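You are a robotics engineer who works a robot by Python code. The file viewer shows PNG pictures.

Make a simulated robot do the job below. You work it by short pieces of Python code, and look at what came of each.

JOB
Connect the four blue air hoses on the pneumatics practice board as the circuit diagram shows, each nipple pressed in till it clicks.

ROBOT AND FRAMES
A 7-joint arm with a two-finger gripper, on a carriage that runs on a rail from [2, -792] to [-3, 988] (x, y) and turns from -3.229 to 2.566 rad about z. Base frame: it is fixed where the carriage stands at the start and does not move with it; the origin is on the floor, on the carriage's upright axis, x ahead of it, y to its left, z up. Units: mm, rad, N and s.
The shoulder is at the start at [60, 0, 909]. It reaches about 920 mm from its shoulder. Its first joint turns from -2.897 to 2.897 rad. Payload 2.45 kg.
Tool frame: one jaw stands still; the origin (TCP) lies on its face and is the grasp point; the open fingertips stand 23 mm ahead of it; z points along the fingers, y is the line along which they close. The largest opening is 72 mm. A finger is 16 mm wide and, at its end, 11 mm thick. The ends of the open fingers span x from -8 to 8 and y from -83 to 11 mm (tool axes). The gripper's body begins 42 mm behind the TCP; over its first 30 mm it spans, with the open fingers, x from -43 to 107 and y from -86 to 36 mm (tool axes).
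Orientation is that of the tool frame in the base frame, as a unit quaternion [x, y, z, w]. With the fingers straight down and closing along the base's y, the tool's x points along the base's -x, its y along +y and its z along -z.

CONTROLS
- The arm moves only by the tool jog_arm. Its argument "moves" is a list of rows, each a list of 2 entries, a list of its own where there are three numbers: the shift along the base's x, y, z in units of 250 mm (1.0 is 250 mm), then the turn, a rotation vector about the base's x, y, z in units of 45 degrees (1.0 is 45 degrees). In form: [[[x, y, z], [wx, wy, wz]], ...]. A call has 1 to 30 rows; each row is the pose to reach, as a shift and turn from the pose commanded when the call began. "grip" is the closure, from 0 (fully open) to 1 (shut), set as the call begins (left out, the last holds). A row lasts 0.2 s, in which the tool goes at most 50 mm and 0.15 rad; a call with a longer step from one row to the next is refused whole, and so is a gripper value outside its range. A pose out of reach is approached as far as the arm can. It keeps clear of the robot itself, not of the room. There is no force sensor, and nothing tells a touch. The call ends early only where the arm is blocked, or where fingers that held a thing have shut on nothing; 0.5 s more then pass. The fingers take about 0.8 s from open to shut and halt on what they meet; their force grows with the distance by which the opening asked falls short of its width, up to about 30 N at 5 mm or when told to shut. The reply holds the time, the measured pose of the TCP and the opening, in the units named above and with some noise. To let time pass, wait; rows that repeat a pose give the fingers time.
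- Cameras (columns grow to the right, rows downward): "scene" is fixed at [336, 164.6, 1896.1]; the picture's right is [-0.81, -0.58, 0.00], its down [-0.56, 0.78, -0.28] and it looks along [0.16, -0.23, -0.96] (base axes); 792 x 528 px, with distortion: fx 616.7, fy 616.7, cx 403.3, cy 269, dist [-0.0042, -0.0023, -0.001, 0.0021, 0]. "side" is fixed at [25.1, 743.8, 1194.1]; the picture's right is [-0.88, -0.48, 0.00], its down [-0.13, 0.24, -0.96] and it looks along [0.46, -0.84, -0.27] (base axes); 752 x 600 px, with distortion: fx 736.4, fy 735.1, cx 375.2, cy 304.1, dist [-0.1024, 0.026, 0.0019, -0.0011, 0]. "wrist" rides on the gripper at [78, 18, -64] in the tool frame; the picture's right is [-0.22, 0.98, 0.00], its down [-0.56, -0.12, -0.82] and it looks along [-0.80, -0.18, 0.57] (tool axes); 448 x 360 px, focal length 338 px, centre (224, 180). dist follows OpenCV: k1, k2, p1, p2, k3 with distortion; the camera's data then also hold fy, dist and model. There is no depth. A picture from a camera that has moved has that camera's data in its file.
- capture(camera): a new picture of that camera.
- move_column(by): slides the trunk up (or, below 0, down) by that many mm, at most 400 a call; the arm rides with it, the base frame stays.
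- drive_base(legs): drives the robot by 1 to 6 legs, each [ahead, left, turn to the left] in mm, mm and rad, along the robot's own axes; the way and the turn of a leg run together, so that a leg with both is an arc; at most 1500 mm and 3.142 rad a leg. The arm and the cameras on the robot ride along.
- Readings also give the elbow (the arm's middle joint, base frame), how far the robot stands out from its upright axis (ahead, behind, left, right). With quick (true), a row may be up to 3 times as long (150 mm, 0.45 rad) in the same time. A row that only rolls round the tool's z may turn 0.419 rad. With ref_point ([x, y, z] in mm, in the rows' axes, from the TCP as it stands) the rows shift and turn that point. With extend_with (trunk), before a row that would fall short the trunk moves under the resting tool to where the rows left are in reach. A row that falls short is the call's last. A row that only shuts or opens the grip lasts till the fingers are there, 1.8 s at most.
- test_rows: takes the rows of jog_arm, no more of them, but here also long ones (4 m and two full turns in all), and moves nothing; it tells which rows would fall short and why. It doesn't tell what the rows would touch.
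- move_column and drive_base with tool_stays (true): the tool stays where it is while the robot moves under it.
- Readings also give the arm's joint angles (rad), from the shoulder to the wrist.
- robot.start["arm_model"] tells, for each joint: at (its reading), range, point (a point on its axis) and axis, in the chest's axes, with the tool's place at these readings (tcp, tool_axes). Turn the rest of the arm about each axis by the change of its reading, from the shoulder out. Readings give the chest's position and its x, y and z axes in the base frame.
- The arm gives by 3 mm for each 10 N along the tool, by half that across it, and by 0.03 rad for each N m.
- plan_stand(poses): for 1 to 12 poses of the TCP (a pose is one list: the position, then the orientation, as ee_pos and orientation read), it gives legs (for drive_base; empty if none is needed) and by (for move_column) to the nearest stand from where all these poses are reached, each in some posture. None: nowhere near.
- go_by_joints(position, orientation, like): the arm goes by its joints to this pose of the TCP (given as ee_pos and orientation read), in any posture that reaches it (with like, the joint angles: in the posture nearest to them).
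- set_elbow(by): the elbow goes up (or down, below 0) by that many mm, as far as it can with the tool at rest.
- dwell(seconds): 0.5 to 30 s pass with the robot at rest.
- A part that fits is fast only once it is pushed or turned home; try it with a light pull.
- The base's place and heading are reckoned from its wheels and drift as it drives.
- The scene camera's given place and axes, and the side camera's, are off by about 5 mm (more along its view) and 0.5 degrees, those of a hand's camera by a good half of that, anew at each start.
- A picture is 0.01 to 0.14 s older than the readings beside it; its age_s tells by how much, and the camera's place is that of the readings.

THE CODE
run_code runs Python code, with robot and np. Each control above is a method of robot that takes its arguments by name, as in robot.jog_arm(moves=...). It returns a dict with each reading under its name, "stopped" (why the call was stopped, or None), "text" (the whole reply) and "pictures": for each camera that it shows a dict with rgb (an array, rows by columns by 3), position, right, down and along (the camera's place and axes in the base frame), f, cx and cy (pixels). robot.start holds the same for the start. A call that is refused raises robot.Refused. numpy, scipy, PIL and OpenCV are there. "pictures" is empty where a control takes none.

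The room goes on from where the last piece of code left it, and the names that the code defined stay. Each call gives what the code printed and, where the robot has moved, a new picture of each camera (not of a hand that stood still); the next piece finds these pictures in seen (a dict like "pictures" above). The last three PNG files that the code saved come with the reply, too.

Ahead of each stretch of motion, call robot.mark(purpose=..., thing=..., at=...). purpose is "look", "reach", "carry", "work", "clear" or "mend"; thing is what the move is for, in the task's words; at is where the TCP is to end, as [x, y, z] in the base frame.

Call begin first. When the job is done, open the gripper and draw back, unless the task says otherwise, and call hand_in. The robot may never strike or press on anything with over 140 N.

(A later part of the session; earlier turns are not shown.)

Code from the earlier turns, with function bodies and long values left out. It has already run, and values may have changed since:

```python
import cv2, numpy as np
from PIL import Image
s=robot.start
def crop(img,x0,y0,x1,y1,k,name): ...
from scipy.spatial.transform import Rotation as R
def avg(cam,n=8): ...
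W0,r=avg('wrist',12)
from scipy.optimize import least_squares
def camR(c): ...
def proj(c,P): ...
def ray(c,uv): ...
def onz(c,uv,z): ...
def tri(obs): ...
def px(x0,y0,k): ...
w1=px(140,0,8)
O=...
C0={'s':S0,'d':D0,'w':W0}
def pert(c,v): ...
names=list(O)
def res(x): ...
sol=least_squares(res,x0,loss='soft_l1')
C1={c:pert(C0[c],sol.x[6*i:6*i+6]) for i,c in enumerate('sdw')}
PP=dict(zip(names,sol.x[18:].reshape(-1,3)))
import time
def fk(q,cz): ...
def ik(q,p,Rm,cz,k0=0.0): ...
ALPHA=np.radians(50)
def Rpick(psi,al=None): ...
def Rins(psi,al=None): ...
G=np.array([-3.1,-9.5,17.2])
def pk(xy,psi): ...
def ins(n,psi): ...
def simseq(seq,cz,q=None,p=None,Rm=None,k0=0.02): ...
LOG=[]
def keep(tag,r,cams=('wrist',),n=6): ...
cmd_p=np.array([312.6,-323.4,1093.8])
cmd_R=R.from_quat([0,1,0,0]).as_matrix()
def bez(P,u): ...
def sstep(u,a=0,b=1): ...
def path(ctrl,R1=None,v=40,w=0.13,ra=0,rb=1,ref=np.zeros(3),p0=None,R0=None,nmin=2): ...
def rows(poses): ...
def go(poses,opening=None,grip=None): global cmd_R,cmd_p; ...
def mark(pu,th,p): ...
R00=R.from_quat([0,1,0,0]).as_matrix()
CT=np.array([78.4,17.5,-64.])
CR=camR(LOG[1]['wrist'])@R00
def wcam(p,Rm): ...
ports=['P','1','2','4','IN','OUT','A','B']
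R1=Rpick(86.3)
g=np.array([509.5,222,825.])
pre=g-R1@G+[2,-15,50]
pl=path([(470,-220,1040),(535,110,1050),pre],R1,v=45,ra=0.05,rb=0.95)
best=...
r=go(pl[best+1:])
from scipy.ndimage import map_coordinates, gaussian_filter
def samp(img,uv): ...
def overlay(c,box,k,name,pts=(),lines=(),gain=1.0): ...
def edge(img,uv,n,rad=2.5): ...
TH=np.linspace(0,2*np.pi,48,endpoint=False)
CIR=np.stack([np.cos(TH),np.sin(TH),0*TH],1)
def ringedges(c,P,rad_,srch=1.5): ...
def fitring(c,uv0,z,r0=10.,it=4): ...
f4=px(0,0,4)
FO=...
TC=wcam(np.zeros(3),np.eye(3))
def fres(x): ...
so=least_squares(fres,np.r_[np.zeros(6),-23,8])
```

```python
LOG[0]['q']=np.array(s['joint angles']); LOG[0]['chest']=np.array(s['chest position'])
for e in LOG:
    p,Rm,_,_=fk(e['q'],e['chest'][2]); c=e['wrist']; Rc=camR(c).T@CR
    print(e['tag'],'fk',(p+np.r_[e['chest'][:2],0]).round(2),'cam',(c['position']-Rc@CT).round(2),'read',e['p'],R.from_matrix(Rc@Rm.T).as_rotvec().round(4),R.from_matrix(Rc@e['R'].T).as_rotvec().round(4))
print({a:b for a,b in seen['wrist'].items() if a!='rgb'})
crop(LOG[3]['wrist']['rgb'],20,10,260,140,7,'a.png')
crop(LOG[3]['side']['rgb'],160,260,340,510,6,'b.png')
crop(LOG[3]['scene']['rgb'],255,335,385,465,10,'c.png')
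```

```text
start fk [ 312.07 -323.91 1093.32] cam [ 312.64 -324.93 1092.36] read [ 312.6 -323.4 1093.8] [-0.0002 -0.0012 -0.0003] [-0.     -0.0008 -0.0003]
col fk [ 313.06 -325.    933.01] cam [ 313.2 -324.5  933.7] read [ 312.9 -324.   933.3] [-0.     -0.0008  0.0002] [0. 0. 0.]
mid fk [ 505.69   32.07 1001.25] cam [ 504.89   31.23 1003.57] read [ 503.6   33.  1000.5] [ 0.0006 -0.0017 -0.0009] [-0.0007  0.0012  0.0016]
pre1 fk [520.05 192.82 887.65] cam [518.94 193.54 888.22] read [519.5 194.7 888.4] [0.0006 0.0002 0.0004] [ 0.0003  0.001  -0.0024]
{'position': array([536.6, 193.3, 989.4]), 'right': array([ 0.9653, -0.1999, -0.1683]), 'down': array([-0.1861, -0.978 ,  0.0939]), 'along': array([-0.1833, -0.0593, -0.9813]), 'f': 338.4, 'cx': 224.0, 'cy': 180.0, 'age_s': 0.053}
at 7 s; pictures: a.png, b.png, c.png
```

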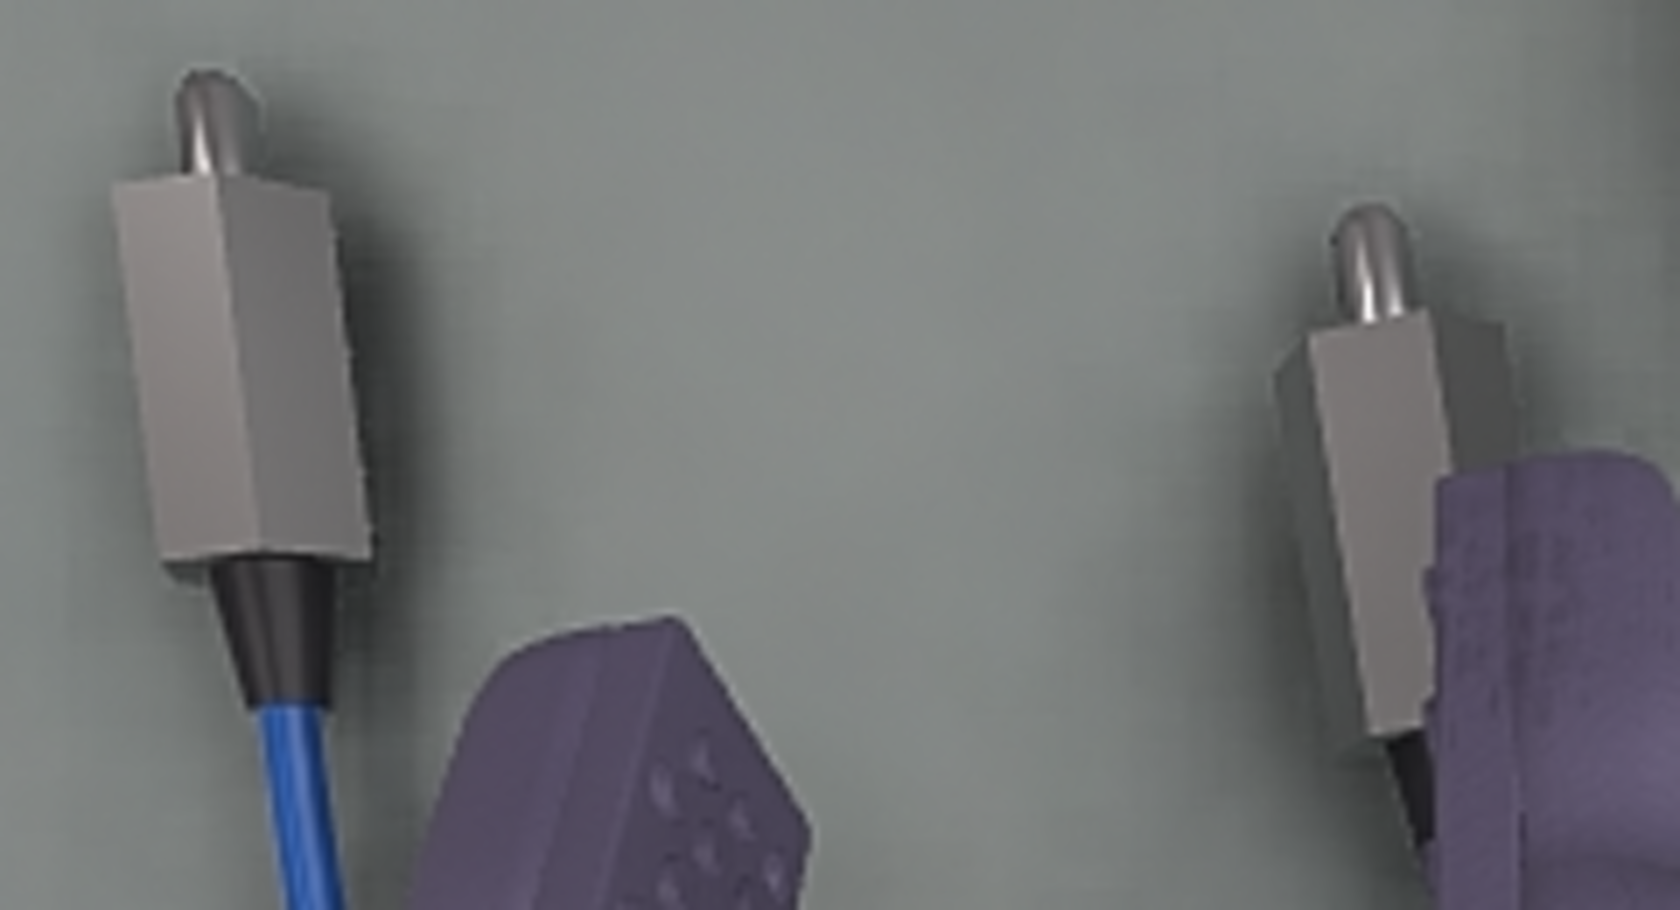

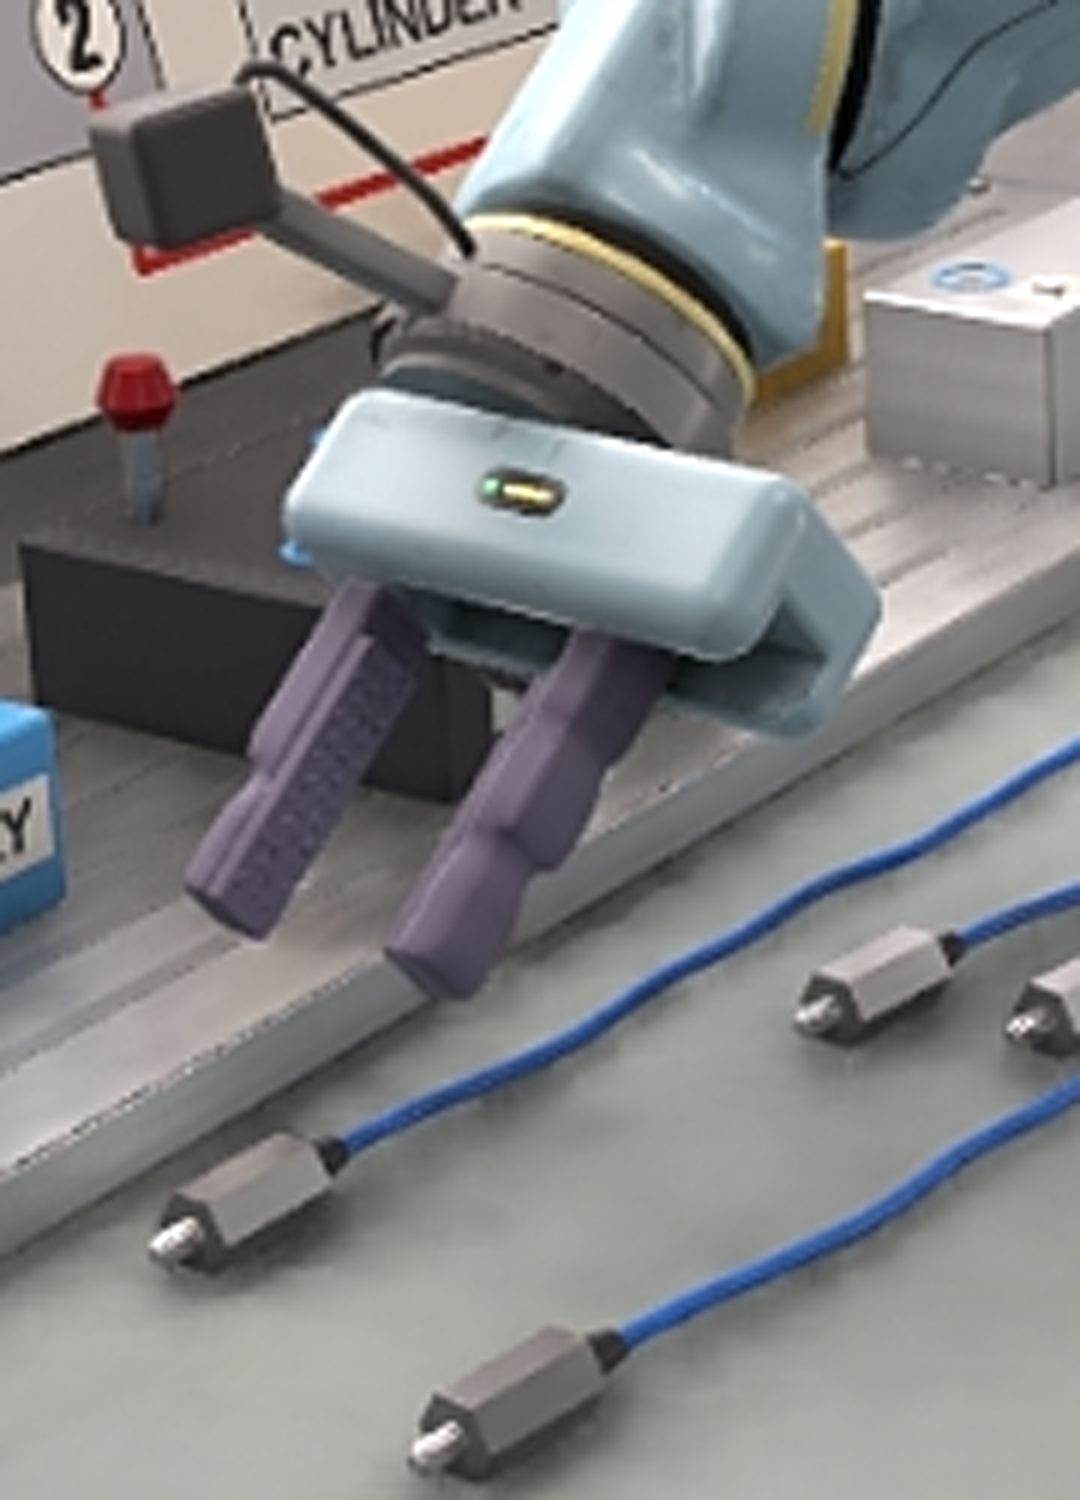

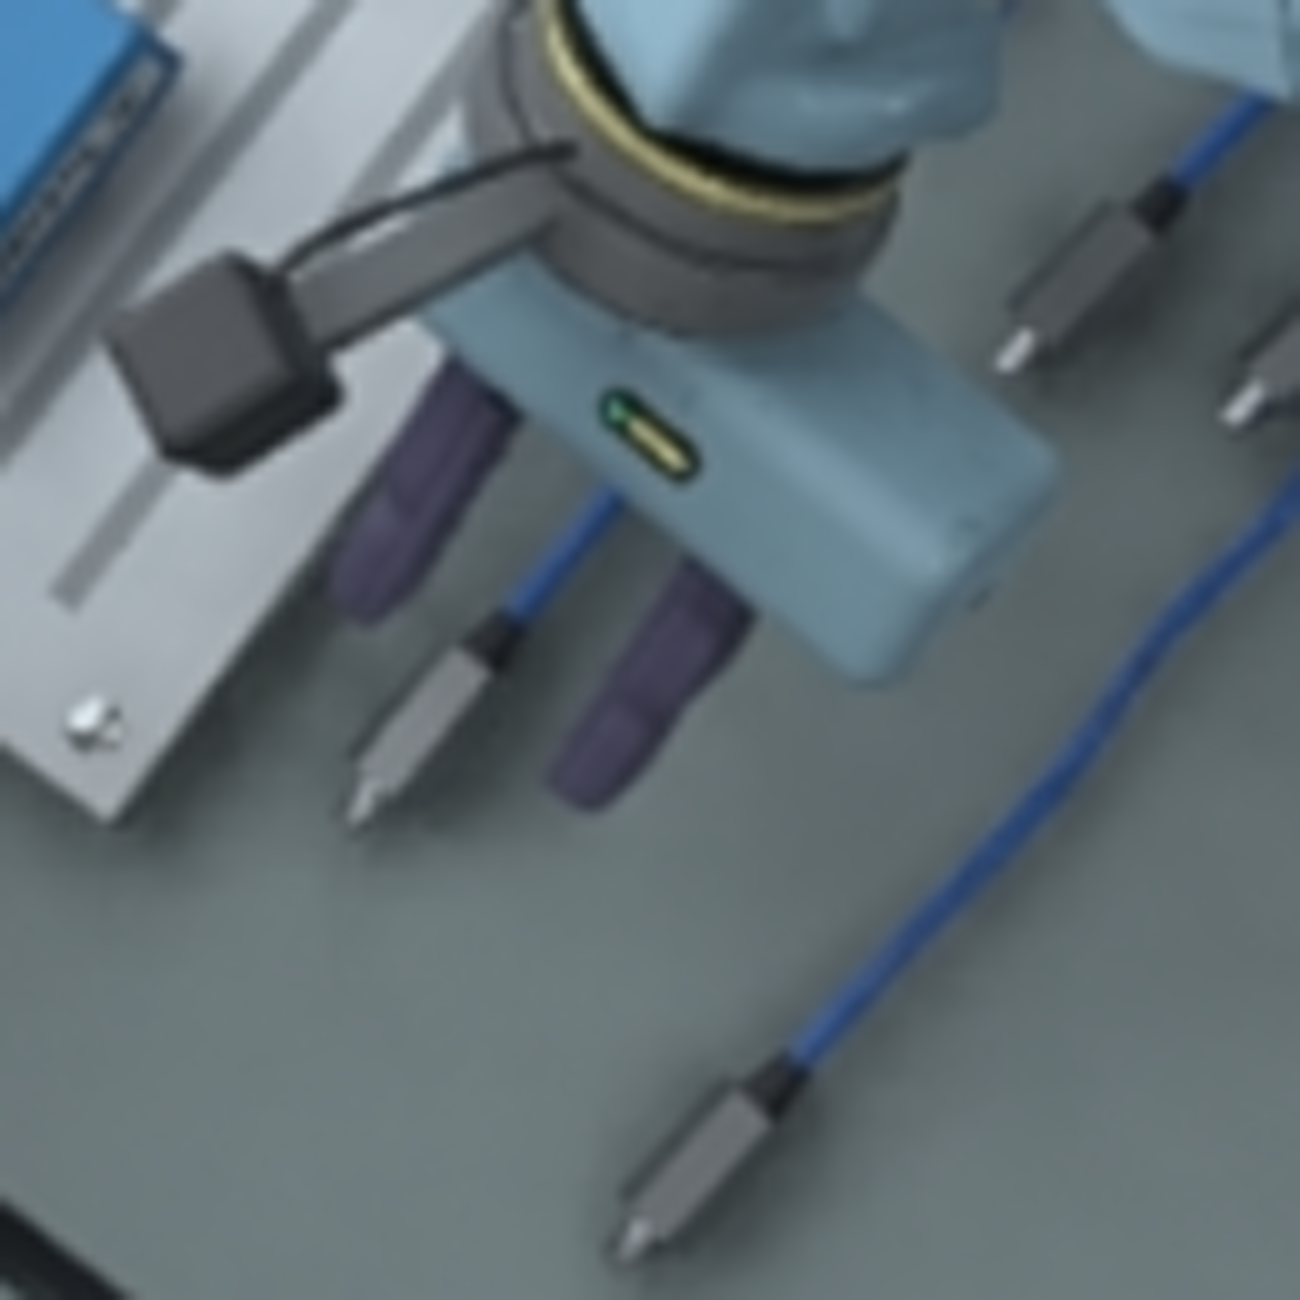

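```python
def handpose(e):
    p,Rm,_,_=fk(e['q'],e['chest'][2]); p=p+np.r_[e['chest'][:2],0]; c=e['wrist']; Rc=camR(c).T@CR
    Rr=R.from_matrix([Rm,Rc,e['R']]).mean([1,1.5,0.5]).as_matrix()
    return (p+(c['position']-Rr@CT)+e['p'])/3,Rr
OBS=[]  # (cam, log index, spec, uv, sigma)
def add(cam,i,spec,uv,sg=0.3): OBS.append((cam,i,spec,np.array(uv,float),sg))
for k,o in O.items():
    for c,uv in o.items():
        if k[0]=='h': add(c,0,('plug',k[:3],'tip' if k[-1]=='t' else 'boot'),uv,0.5 if k[-1]=='t' else 0.35)
        else: add(c,0,('pt',k),uv,0.15 if k in ports else 0.4)
for k,uv in {'1':(410.68,108.01),'2':(357.39,189.01),'4':(431.02,206.38)}.items(): add('w',2,('pt',k),uv,0.15)
def addplug(i,name,f,front={},back={},boot=None,cam='w',sg=0.35):
    for t,uv in front.items(): add(cam,i,('plug',name,('f',t)),f(*uv),sg)
    for t,uv in back.items(): add(cam,i,('plug',name,('b',t)),f(*uv),sg)
    if boot: add(cam,i,('plug',name,'boot'),f(*boot),sg)
f=px(20,10,7)
addplug(3,'h4L',f,{60:(112,184),120:(216,175),180:(329,193)},{60:(162,561),120:(260,549),180:(372,561)},(291,709))
addplug(3,'h1L',f,{0:(1274,378),60:(1310,335),120:(1428,309),180:(1505,325)},{60:(1372,738)})
add('w',3,('plug','h1L','tip'),f(1367,203),.5); add('w',3,('plug','h4L','tip'),f(206,72),.7)
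f=px(120,20,5)
addplug(1,'h2R',f,{60:(177,426),120:(160,376),180:(153,316)},{60:(375,398),120:(360,346),180:(355,287)},(445,327))
addplug(1,'h3R',f,{60:(132,641),120:(119,602),180:(116,549)},{60:(306,629),120:(296,590),180:(293,538)},(367,571))
addplug(1,'h1R',f,{60:(1056,817),120:(1056,792),180:(1052,747)},{60:(1210,802),120:(1216,776),180:(1213,731)},(1268,753))
addplug(1,'h4R',f,{60:(1393,219),120:(1414,155),180:(1409,88)})
addplug(0,'h3R',w1,{60:(212,227),120:(197,168),180:(191,106)},{60:(413,208),120:(403,148),180:(402,87)})
addplug(0,'h1R',w1,{60:(1320,549),120:(1316,496),180:(1313,436)},{60:(1510,521),120:(1511,469),180:(1506,408)})
addplug(2,'h3L',f4,{},{60:(472,66),120:(516,85),180:(538,102)},(483,133),sg=.5)
addplug(2,'h2L',f4,{},{60:(704,37),120:(749,56),180:(765,66)},(710,106),sg=.5)
f=px(160,260,6)
addplug(3,'h1L',f,{120:(176,1192),60:(210,1203),0:(226,1247)},{120:(280,1132),60:(314,1142),0:(331,1183)},cam='d',sg=.4)
addplug(3,'h4L',f,{120:(434,1390),60:(472,1403),0:(492,1452)},{120:(548,1325),60:(587,1337),0:(606,1383)},cam='d',sg=.4)
add('d',3,('fin',1,0,1),f(207,897),.7); add('d',3,('fin',-1,0,1),f(265,938),.7); add('d',3,('fin',1,36.1,1),f(383,952),.7)
add('d',3,('tool','led'),f(491,487)); add('s',3,('tool','led'),px(255,335,10)(617,412)); add('w',3,('tool','led'),(87,360),2.5)
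add('d',0,('fin',-1,71.8,1),px(505,0,7)(377,1241),.7)
for a,uv in FO: add('w',3,('fin',a[0]/8,-a[1],a[2]),uv,.7)
PAR={'s':sol.x[:6].copy(),'d':sol.x[6:12].copy(),'he':np.zeros(6),'shape':np.array([9.,26,10,9]),'zp':np.array([825.]),'fin':np.array([8,0,23,-29.]),('tool','led'):np.array([20,-15,-57.])}
for k in names:
    if k[0]!='h': PAR[('pt',k)]=PP[k].copy()
for k,psi in dict(h1L=86,h2L=82,h3L=78,h4L=82,h1R=-90,h2R=-92,h3R=-97,h4R=-95).items():
    a=np.radians(psi); PAR[('plug',k)]=np.r_[PP[k][:2]+36*np.array([np.cos(a),np.sin(a)]),a]
PRI={'s':(0,[4,4,6,.006,.006,.006]),'d':(0,[4,5,4,.006,.006,.006]),'he':(0,[2.5,2.5,2.5,.004,.004,.004]),'fin':([8,0.3,23,-29],[.5,.5,.5,10])}
def plugpt(sh,w):
    if w=='tip': return np.array([sh[3],0,0])
    if w=='boot': return np.array([-sh[1]-sh[2],0,0])
    t=np.radians(w[1]); return np.array([0 if w[0]=='f' else -sh[1],sh[0]*np.cos(t),sh[0]*np.sin(t)])
HP={}
def hand(i,A=None):
    A=PAR if A is None else A
    if i<0: i+=len(LOG)
    if i not in HP: HP[i]=handpose(LOG[i])
    p,Rm=HP[i]; v=A.get(('h',i),np.zeros(6)); return p+v[:3],R.from_rotvec(v[3:]).as_matrix()@Rm
def toolcam(A=None): return pert(TC,(PAR if A is None else A)['he'])
def camat(p,Rm,A=None):
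    c=toolcam(A); c['position']=p+Rm@c['position']
    for k in ['right','down','along']: c[k]=Rm@c[k]
    return c
def cam(k,i,A=None):
    A=PAR if A is None else A
    c=camat(*hand(i,A),A) if k=='w' else pert(C0[k],A[k])
    nm=dict(w='wrist',s='scene',d='side')[k]
    if nm in LOG[i]: c['rgb']=LOG[i][nm]['rgb']
    return c
def point(spec,i,A,H):
    if spec[0]=='pt': return A[spec]
    if spec[0]=='plug':
        x,y,a=A[spec[:2]]; q=plugpt(A['shape'],spec[2]); c_,s_=np.cos(a),np.sin(a)
        return np.array([x+c_*q[0]-s_*q[1],y+s_*q[0]+c_*q[1],A['zp'][0]+q[2]])
    if spec[0]=='tool': q=A[spec]
    else:
        F=A['fin']; q=np.array([spec[1]*F[0],F[1] if spec[2]==0 else -spec[2]-F[1],F[2] if spec[3] else F[3]])
    return H[0]+H[1]@q
def BA(verbose=True):
    for i in {o[1] for o in OBS}:
        PAR.setdefault(('h',i),np.zeros(6)); PRI[('h',i)]=(0,[.6,.6,.6,.0009,.0009,.0009])
    keys=list(PAR); sz=np.cumsum([0]+[len(PAR[k]) for k in keys])
    grp={}
    for o in OBS: grp.setdefault(o[:2],[]).append(o)
    def un(x): return {k:x[a:b] for k,a,b in zip(keys,sz[:-1],sz[1:])}
    def rs(x):
        A=un(x); r=[]
        for (c,i),L in grp.items():
            H=hand(i,A); P=np.array([point(o[2],i,A,H) for o in L])
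            r.append(((proj(cam(c,i,A),P)-np.array([o[3] for o in L]))/np.array([np.ones(2)*o[4] for o in L])).ravel())
        for k,(m,sg) in PRI.items(): r.append((A[k]-m)/np.array(sg))
        for g in [['1','2','4'],['IN','OUT'],['A','B'],['scr1','scr2','scr3','scr4']]:
            z=np.array([A[('pt',k)][2] for k in g]); r.append((z-z.mean())/0.1)
        return np.concatenate(r)
    so=least_squares(rs,np.concatenate([PAR[k] for k in keys]),loss='soft_l1',f_scale=2,x_scale='jac',max_nfev=25)
    PAR.update({k:v.copy() for k,v in un(so.x).items()}); SD=un(np.sqrt(np.diag(np.linalg.pinv(so.jac.T@so.jac))))
    print('cost',so.cost,len(so.fun)-len(so.x))
    for k in keys:
        if verbose or k in('he','shape','zp','fin') or (k[0]=='pt' and k[1] in ports) or k==('h',len(LOG)-1):
            if k[0]!='pt' or k[1] in ports+['scr2','tabc']: print(k,PAR[k].round(4 if len(PAR[k])==6 else 2),'sd',SD[k].round(2)[:4])
    j=0
    for L in grp.values():
        for o in L:
            if abs(so.fun[j:j+2]).max()>3: print('out',o[:3],so.fun[j:j+2].round(1))
            j+=2
np.set_printoptions(suppress=True,linewidth=160)
t=time.time(); BA(); print(time.time()-t)
```

```text
cost 114.60255096752906 255
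s [-5.1015  3.1274  6.7635  0.0057  0.0022 -0.0053] sd [2.78 2.34 1.75 0.  ]
d [ 5.6771 -4.4745 -2.7312  0.0012  0.0007 -0.0084] sd [1.6  1.29 1.22 0.  ]
he [-2.285  -2.4583 -1.3058 -0.002  -0.0006 -0.0022] sd [0.36 0.24 0.56 0.  ]
shape [ 7.93 26.01  9.93  8.76] sd [0.05 0.09 0.11 0.29]
zp [826.96] sd [0.71]
fin [  7.59   0.74  22.98 -30.94] sd [0.11 0.12 0.47 0.51]
('tool', 'led') [ 22.35 -18.57 -58.02] sd [0.46 0.34 0.57]
('pt', 'P') [660.96 194.31 876.09] sd [0.62 0.71 0.79]
('pt', '1') [628.19  61.34 876.04] sd [0.5  0.56 0.76]
('pt', '2') [614.4   -0.87 875.96] sd [0.49 0.53 0.77]
('pt', '4') [672.45  -0.74 876.05] sd [0.56 0.56 0.77]
('pt', 'IN') [ 716.82 -114.6   871.63] sd [0.67 0.62 0.86]
('pt', 'OUT') [ 716.69 -186.62  871.62] sd [0.71 0.62 0.86]
('pt', 'A') [ 612.   -167.69  879.63] sd [0.56 0.54 0.77]
('pt', 'B') [ 612.07 -303.9   879.7 ] sd [0.66 0.57 0.78]
('pt', 'scr2') [557.73 257.08 836.99] sd [0.76 0.84 0.86]
('pt', 'tabc') [ 318.01 -448.03  819.73] sd [0.87 1.39 1.22]
('plug', 'h1L') [513.69 237.11   1.52] sd [0.52 0.64 0.01]
('plug', 'h2L') [467.07 110.93   1.44] sd [0.59 0.58 0.01]
('plug', 'h3L') [429.89  95.52   1.37] sd [0.58 0.57 0.01]
('plug', 'h4L') [432.87 267.62   1.45] sd [0.56 0.67 0.  ]
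('plug', 'h1R') [ 488.92 -270.57   -1.61] sd [0.59 0.5  0.01]
('plug', 'h2R') [ 371.   -384.54   -1.62] sd [0.56 0.55 0.01]
('plug', 'h3R') [ 409.55 -406.85   -1.7 ] sd [0.61 0.58 0.01]
('plug', 'h4R') [ 371.68 -237.19   -1.7 ] sd [0.46 0.51 0.01]
('h', 0) [ 0.0895 -0.0033 -0.4545  0.0003  0.     -0.0002] sd [0.46 0.45 0.49 0.  ]
('h', 1) [-0.3654 -0.0253  0.3198  0.0001  0.0001  0.0001] sd [0.47 0.44 0.42 0.  ]
('h', 2) [ 0.3658  0.1605  0.635  -0.0001 -0.      0.0007] sd [0.44 0.41 0.5  0.  ]
('h', 3) [-0.0974 -0.1382 -0.4804 -0.0002  0.0001 -0.    ] sd [0.48 0.49 0.48 0.  ]
out ('w', 3, ('plug', 'h1L', 'tip')) [0.1 4.1]
out ('d', 3, ('fin', 1, 0, 1)) [3.1 0.6]
6.431600093841553
at 7 s; pictures: none, as the robot has not moved
```

```python
G=np.array([-4,-8,18.25])
def corrected(p,Rm,i=-1,rot=True):
    hp,hR=hand(i); e=LOG[i]
    return p+(e['cp']-hp),((Rm@hR.T@e['cR']) if rot else Rm)
def grasp_pose(x,y,a,dz=0,gap=1.5,back=17,z=None,al=None):
    Rm=Rpick(np.degrees(a),al); c=np.array([x-back*np.cos(a),y-back*np.sin(a),(PAR['zp'][0] if z is None else z)+dz])
    return c-Rm@(G-[0,gap,0]),Rm
tp,tR=grasp_pose(*PAR[('plug','h1L')],dz=0.7,gap=2)
p1,R1=corrected(tp,tR)
mark('reach','first blue air hose, left nipple',p1)
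r=go(path([p1+[0,0,22],p1],R1,v=18)); e=keep('g1',r,('wrist','side','scene'))
print(hand(-1)[0]-tp,R.from_matrix(hand(-1)[1]@tR.T).as_rotvec())
def plugframe(x,y,a,z=None):
    return np.array([x,y,PAR['zp'][0] if z is None else z]),R.from_rotvec([0,0,a]).as_matrix()
SH=np.array([8.,26,10,10])
def pluglines(c,P,M):
    L=[]
    for w in 'fb': L.append([plugpt(SH,(w,t)) for t in range(0,361,60)])
    for t in range(0,360,60): L.append([plugpt(SH,('f',t)),plugpt(SH,('b',t))])
    L.append([plugpt(SH,'tip'),np.zeros(3)]); L.append([plugpt(SH,'boot'),[-26,0,0]])
    return [proj(c,P+np.array(l)@M.T) for l in L]
c=cam('w',-1); overlay(c,(100,40,290,200),7,'a.png',lines=pluglines(c,*plugframe(*PAR[('plug','h1L')])))
crop(e['side']['rgb'],160,380,320,510,8,'b.png')
```

```text
g1 4 stop None t 8.3 p [524.5 209.5 841.8] p-cmd [ 1.3  -0.45 -1.47] rot [ 0.002  -0.0055 -0.0044] w 36.1 q [0.086 0.363 0.309 1.841 0.648 1.117 0.932] chest [  0.7  -0.6 748. ]
   cam in tool [ 79.19  17.29 -64.14] [-0.7999 -0.1794  0.5727]
[ 1.963148    1.07767406 -0.45223796] [-0.00282612 -0.00494398 -0.00629084]
at 8 s; pictures: scene, wrist, side, a.png, b.png
```

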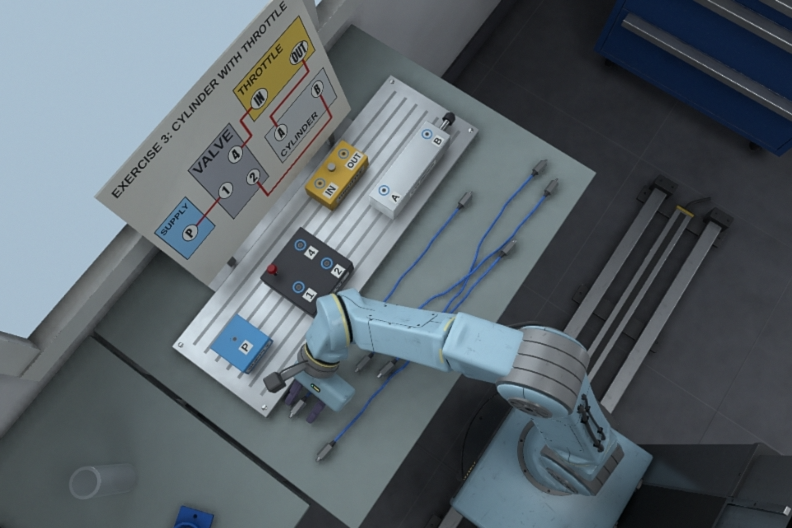

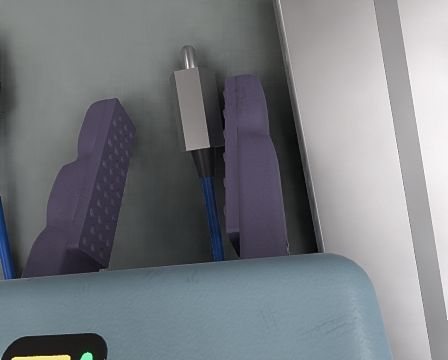

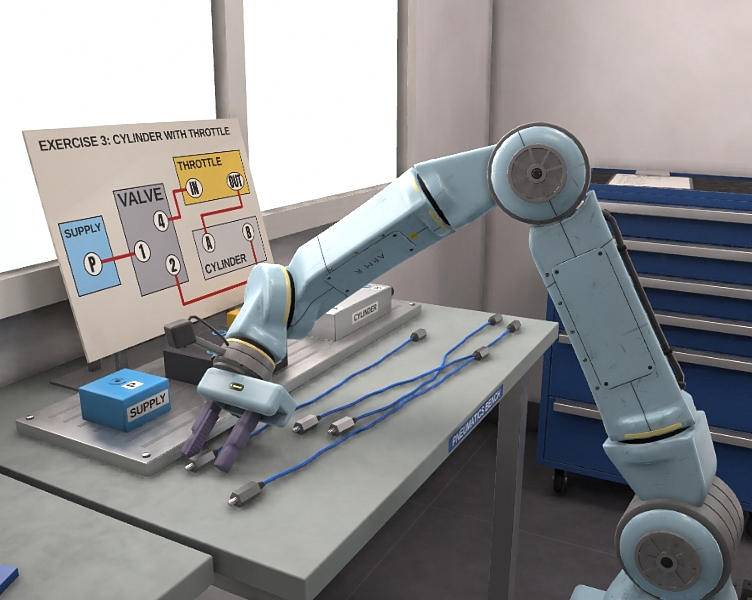

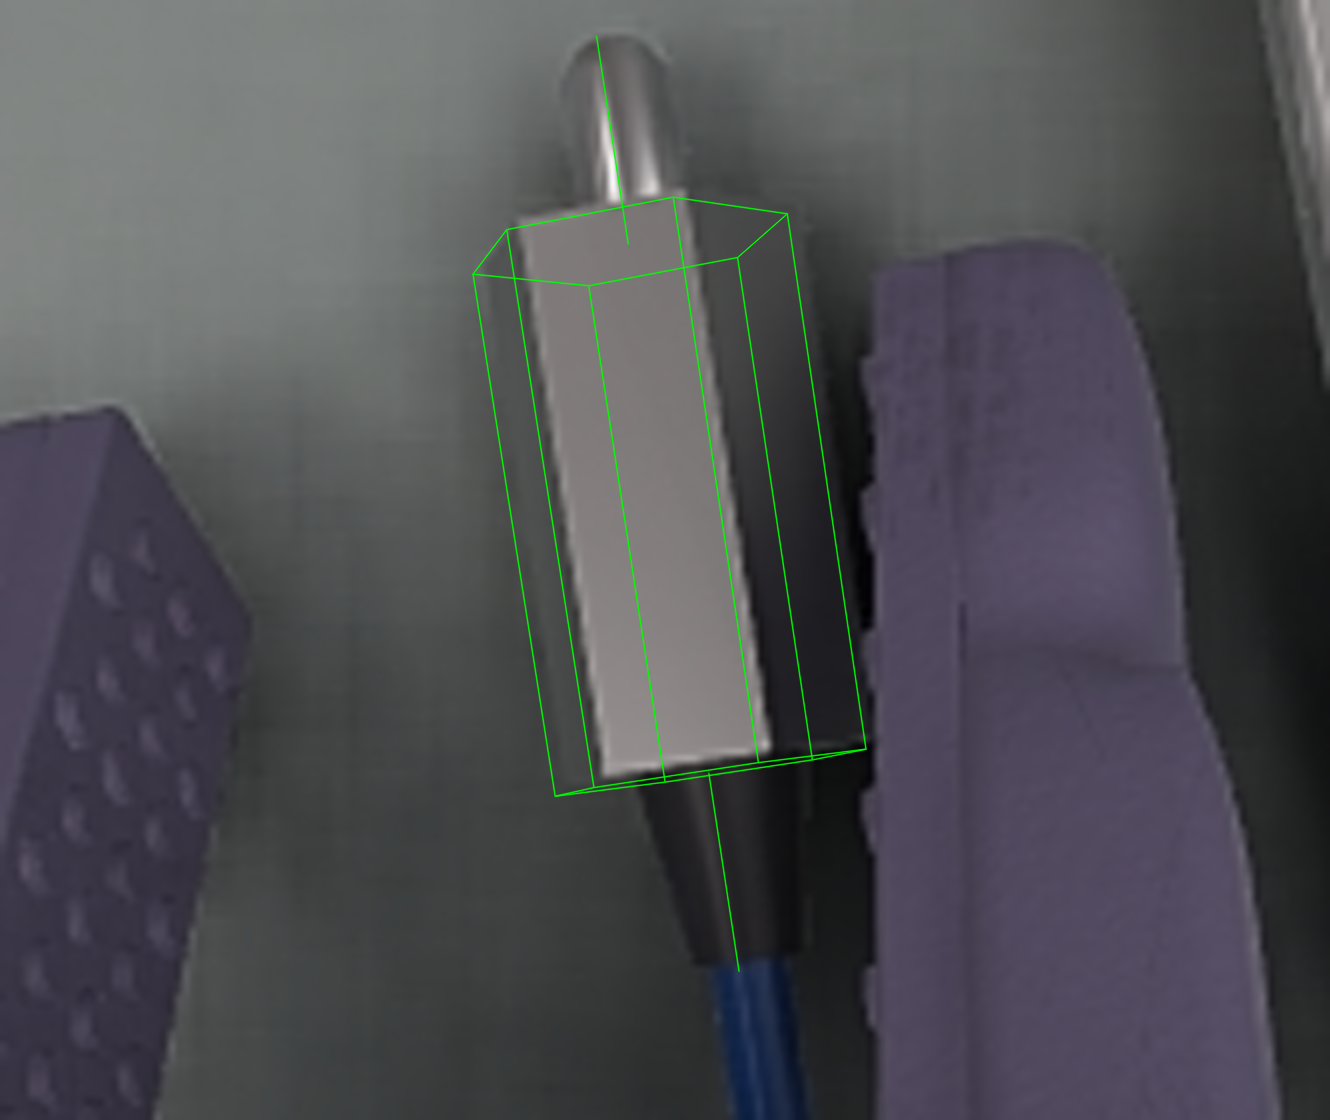

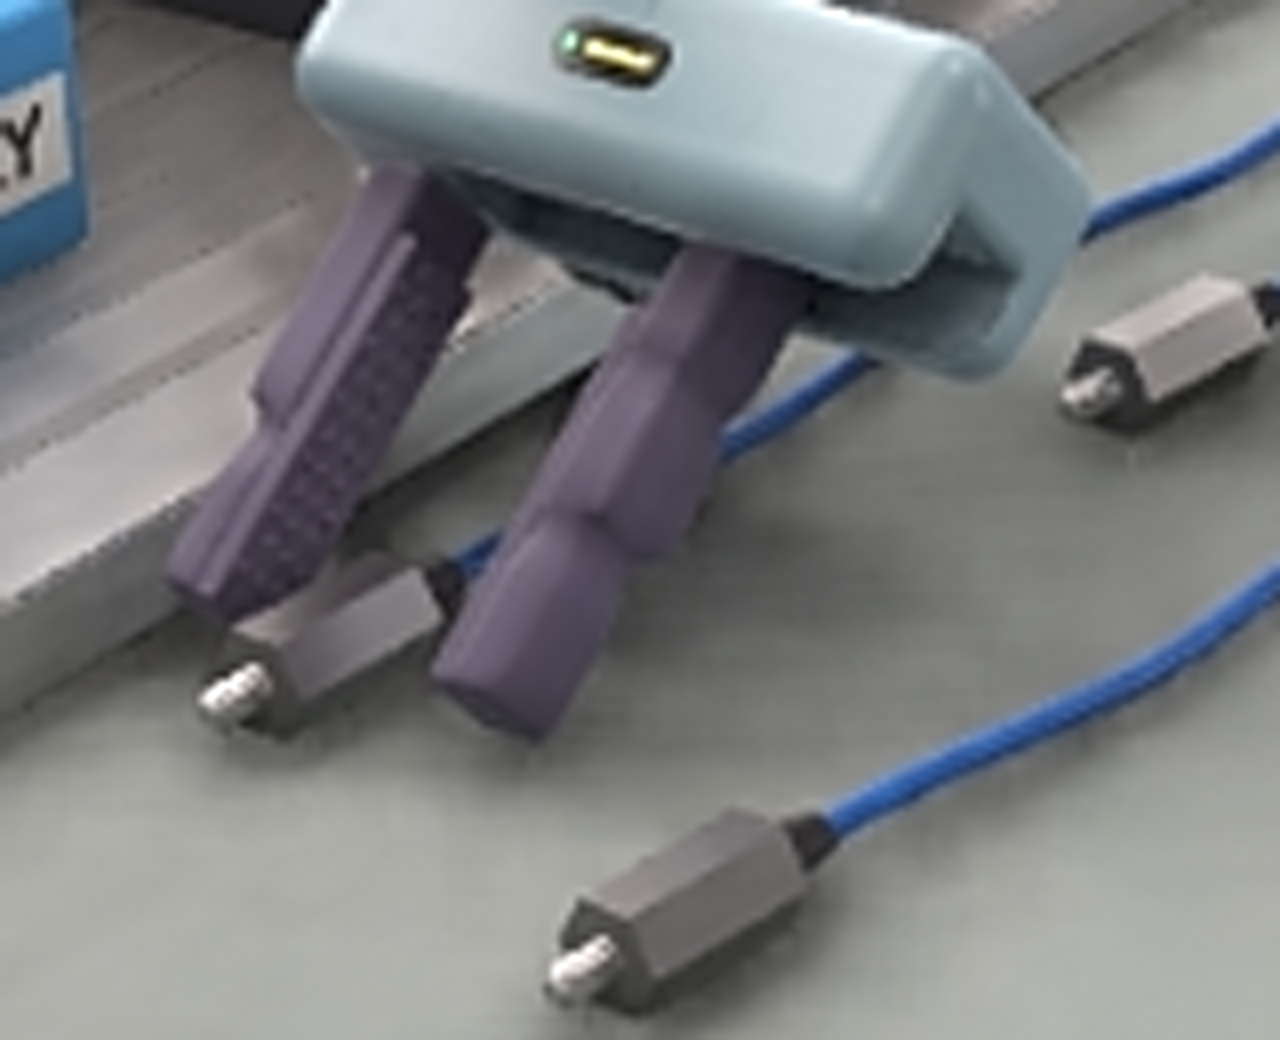

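```python
f=px(100,40,7)
addplug(4,'h1L',f,{60:(517,220),120:(685,189),180:(799,208)},{60:(602,776),120:(771,751)})
add('d',4,('tool','led'),px(160,380,8)(570,42)); add('d',4,('fin',1,36.1,1),px(160,380,8)(430,676),.7)
PRI['shape']=([8,26,10,10],[.1,.1,.3,2])
BA(False)
hp,hR=hand(4); P,M=plugframe(*PAR[('plug','h1L')]); print('grasp centre in tool',hR.T@(P-17*M[:,0]-hp),'corner z',(hp+hR@[-8,0,23])[2],'table',PAR['zp'][0]-6.93)
tp,tR=grasp_pose(*PAR[('plug','h1L')],dz=0,gap=0.7); d=tp-hp; print(d)
mark('reach','first blue air hose, left nipple',cmd_p+d)
r=go([(cmd_p+d*.6,cmd_R),(cmd_p+d,cmd_R)],grip=1.0); e=keep('c1',r,('wrist','side'))
c=cam('w',-1); overlay(c,(100,40,290,200),7,'a.png',gain=1.4)
crop(e['side']['rgb'],160,380,320,510,8,'b.png')
```

```text
cost 118.58931306501634 273
he [-2.2617 -2.4523 -1.3917 -0.0023 -0.0001 -0.0022] sd [0.33 0.22 0.54 0.  ]
shape [ 7.98 25.98  9.95  8.81] sd [0.04 0.06 0.1  0.29]
zp [826.8] sd [0.61]
fin [  7.59   0.75  23.02 -30.97] sd [0.11 0.12 0.46 0.49]
('pt', 'P') [661.23 194.49 875.97] sd [0.54 0.62 0.71]
('pt', '1') [628.4   61.48 875.91] sd [0.44 0.5  0.68]
('pt', '2') [614.58  -0.76 875.84] sd [0.44 0.49 0.68]
('pt', '4') [672.66  -0.64 875.92] sd [0.51 0.52 0.69]
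('pt', 'IN') [ 716.98 -114.53  871.5 ] sd [0.63 0.6  0.78]
('pt', 'OUT') [ 716.83 -186.58  871.49] sd [0.67 0.61 0.78]
('pt', 'A') [ 612.13 -167.62  879.5 ] sd [0.53 0.53 0.7 ]
('pt', 'B') [ 612.15 -303.89  879.57] sd [0.64 0.57 0.7 ]
('h', 4) [-0.3016 -0.1647  0.1829 -0.      0.0001  0.0001] sd [0.39 0.39 0.41 0.  ]
out ('w', 3, ('plug', 'h1L', 'tip')) [0.2 3.9]
out ('d', 3, ('fin', 1, 0, 1)) [3.1 0.7]
grasp centre in tool [ -4.89602201 -11.54855299  17.96357249] corner z 821.2366603357641 table 819.8685814912334
[-2.75713992 -0.64931395 -0.58744421]
c1 5 stop None t 9.1 p [521.1 208.1 841.8] p-cmd [ 0.66 -1.2  -0.89] rot [ 0.002  -0.0055 -0.0044] w 14.5 q [0.087 0.358 0.309 1.848 0.651 1.117 0.927] chest [  0.7  -0.6 748. ]
   cam in tool [ 78.28  18.11 -63.97] [-0.7998 -0.178   0.5733]
at 9 s; pictures: scene, wrist, side, a.png, b.png
```

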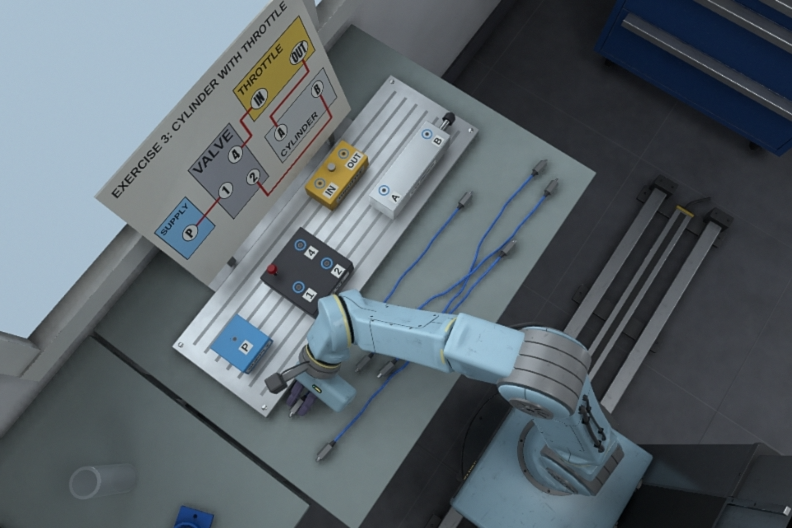

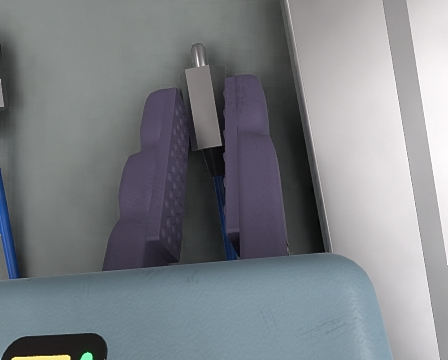

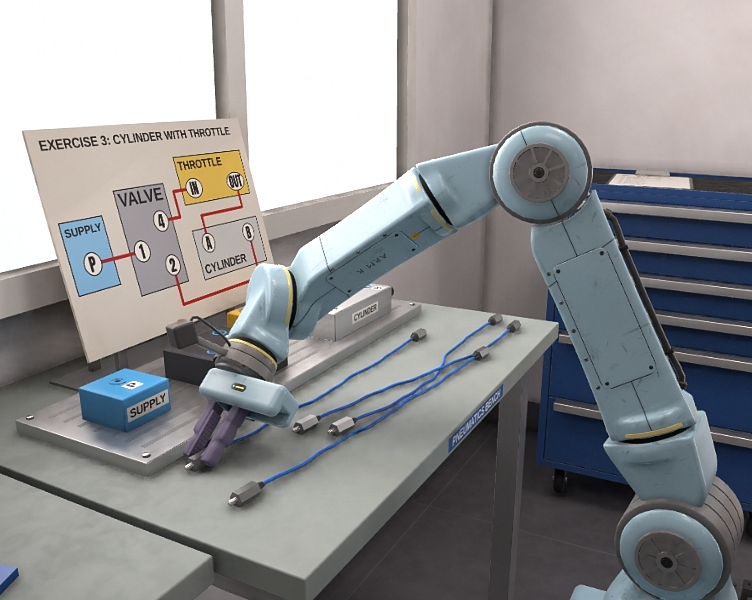

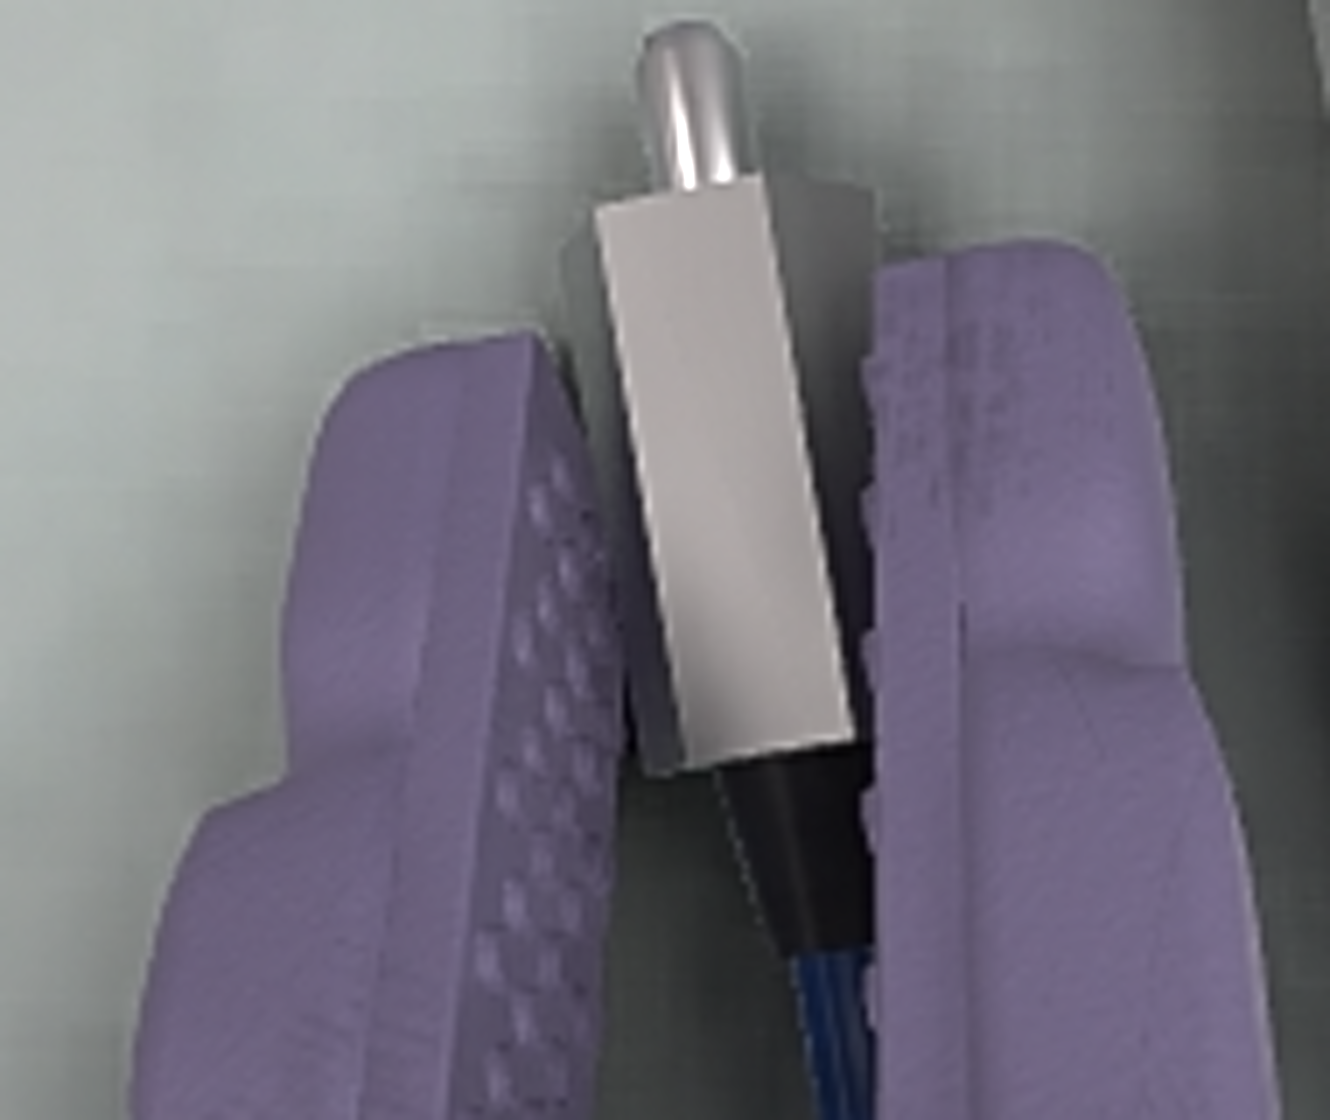

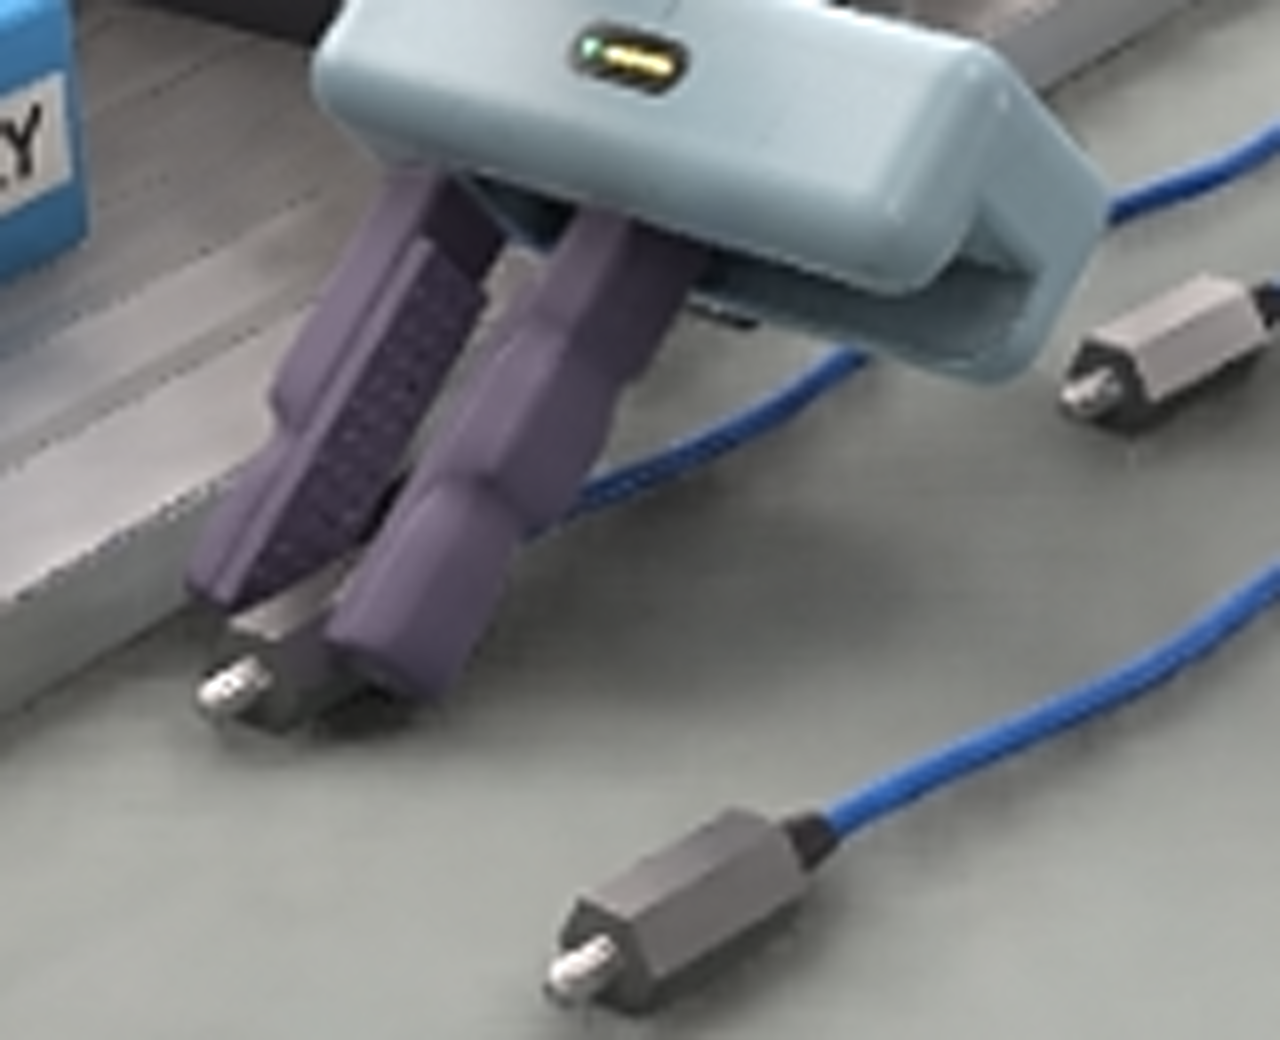

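```python
NIP=np.array([2.5,9.75,5.0,2.9])  # nipple radius, length, boot radii
def plug_samples(c,P,M,nip=None,fix=None):
    """3D edge samples with tangents, as seen by camera c"""
    nip=NIP if nip is None else nip
    o=M.T@(c['position']-P); pts=[];tan=[];tag=[]
    vis={t:(o[1]*np.cos(np.radians(t+30))+o[2]*np.sin(np.radians(t+30))-6.93)/np.linalg.norm(o[1:]) for t in range(0,360,60)}
    if fix is not None: vis,ox=fix
    else: ox=o[0]
    def seg(a,b,n,tg,lo=.12,hi=.88):
        for u in np.linspace(lo,hi,n): pts.append(a+(b-a)*u); tan.append((b-a)/np.linalg.norm(b-a)); tag.append(tg)
    for t in range(0,360,60):
        v1,v2=vis[t],vis[(t-60)%360]
        if max(v1,v2)>0 and not(0<min(v1,v2)<.15) and not (0<max(v1,v2)<.15): seg(plugpt(SH,('f',t)),plugpt(SH,('b',t)),14,'L%d'%t,.05,.95)
        if v1>0.2 or ox>15: seg(plugpt(SH,('f',t)),plugpt(SH,('f',t+60)),5,'F%d'%t)
        if v1>0.2 or ox<-41: seg(plugpt(SH,('b',t)),plugpt(SH,('b',t+60)),5,'B%d'%t)
    v=np.r_[0,o[1:]]/np.linalg.norm(o[1:]); X=np.array([1.,0,0]); l=np.cross(X,v)
    for sg in(-1,1): seg(sg*nip[0]*l+2*X,sg*nip[0]*l+(nip[1]-nip[0])*X,5,'N')
    cc=(nip[1]-nip[0])*X; w=(o-cc)/np.linalg.norm(o-cc); X2=np.cross(w,l)
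    for t in np.radians(np.linspace(-70,70,9)): pts.append(cc+nip[0]*(np.cos(t)*X2+np.sin(t)*l)); tan.append(-np.sin(t)*X2+np.cos(t)*l); tag.append('T')
    return P+np.array(pts)@M.T,np.array(tan)@M.T,np.array(tag),(vis,ox)
def purple(img):
    g=cv2.GaussianBlur(img.astype(np.float32),(0,0),0.8); return (g[...,2]-g[...,1]>0.16*g[...,1]+3)&(g[...,0]>g[...,1])
def fitplug(c,P,M,sg=(2,.6,2,.15,.1,.02),rad=(5,3,2,1.5),maskf=True,gmin=10,name=None,k=7,quiet=False):
    """pose change (plug axes): along, across, up, roll, pitch, yaw"""
    x=np.zeros(6); sg=np.array(sg,float)
    pose=lambda x:(P+M@x[:3]+(M-M@R.from_rotvec(x[3:]).as_matrix())@np.array([-17.,0,0]),M@R.from_rotvec(x[3:]).as_matrix())
    mk=cv2.dilate(cv2.morphologyEx(purple(c['rgb']).astype(np.uint8),cv2.MORPH_OPEN,np.ones((5,5))),np.ones((5,5)))>0 if maskf else np.zeros(c['rgb'].shape[:2],bool)
    for rd in rad:
        S,T,tg,fx=plug_samples(c,*pose(x)); uv=proj(c,S); t=proj(c,S+.1*T)-uv; n=np.stack([t[:,1],-t[:,0]],1); n/=np.linalg.norm(n,axis=1)[:,None]
        m,g=edge(c['rgb'],uv,n,rd); ij=np.clip(uv.astype(int),0,[mk.shape[1]-1,mk.shape[0]-1]); ok=(g>gmin)&~mk[ij[:,1],ij[:,0]]&(uv.min(1)>2)&(uv[:,0]<mk.shape[1]-2); wt=np.clip(g/50,.3,1)/.3
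        so=least_squares(lambda x:np.r_[(((proj(c,plug_samples(c,*pose(x),fix=fx)[0])-m)*n).sum(1)*wt)[ok],x/sg],x,loss='cauchy',f_scale=max(1.,rd-1.),x_scale=[1,1,1,.05,.05,.05]); x=so.x
    P2,M2=pose(x); d=((proj(c,plug_samples(c,P2,M2,fix=fx)[0])-m)*n).sum(1)
    if not quiet: print('fit',x.round(3),'sd',np.sqrt(np.diag(np.linalg.pinv(so.jac.T@so.jac))).round(3),'n',ok.sum(),'med',np.median(abs(d[ok])).round(2),{str(t):round(float(np.median(d[ok&(tg==t)])),2) for t in set(tg[ok])})
    if name:
        u=proj(c,P2-13*M2[:,0])[0]; h=560//k; overlay(c,(u[0]-h,u[1]-h,u[0]+h,u[1]+h),k,name,pts=m[ok],lines=pluglines(c,P2,M2),gain=1.3)
    return P2,M2
def tcam(i=-1): c=toolcam(); c['rgb']=LOG[i]['wrist']['rgb']; return c
hp,hR=hand(4); Pt,Mt=hR.T@(P-hp),hR.T@M
fitplug(tcam(4),Pt,Mt,name='a.png')
def nominal(al=None):
    al=ALPHA if al is None else al
    M0=Rpick(0,al).T; return np.array([-4,-7.3,18.25])+17*M0[:,0],M0
def show_in(Pt,Mt): print('centre',(Pt-17*Mt[:,0]).round(2),'tip',(Pt+9.75*Mt[:,0]).round(2),'alpha %.2f side %.2f'%(np.degrees(np.arctan2(Mt[2,0],Mt[0,0])),np.degrees(Mt[1,0])))
Pt,Mt=fitplug(tcam(5),*nominal(),name='b.png'); show_in(Pt,Mt)
```

```text
fit [-0.232 -0.232  0.796  0.003  0.028  0.008] sd [0.081 0.112 0.381 0.008 0.009 0.003] n 84 med 0.14 {'F0': -0.22, 'N': -0.38, 'L180': 0.08, 'F60': -0.04, 'L0': -0.16, 'B120': 0.37, 'F120': -0.4, 'L60': -0.01, 'B60': -0.1, 'B0': -0.11, 'L120': -0.02, 'T': -0.01}
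fit [-1.11  -0.043  0.67  -0.007  0.029  0.03 ] sd [0.08  0.106 0.368 0.008 0.009 0.003] n 67 med 0.12 {'F0': 0.12, 'N': -0.25, 'L180': 0.62, 'F60': -0.08, 'L0': -0.09, 'F120': -0.02, 'L60': 0.02, 'B60': 0.05, 'B0': 0.04, 'L120': -0.01, 'T': 0.01}
centre [-4.2  -7.26 16.97] tip [12.38 -8.06 37.94] alpha 51.67 side -1.73
at 9 s; pictures: a.png, b.png
```

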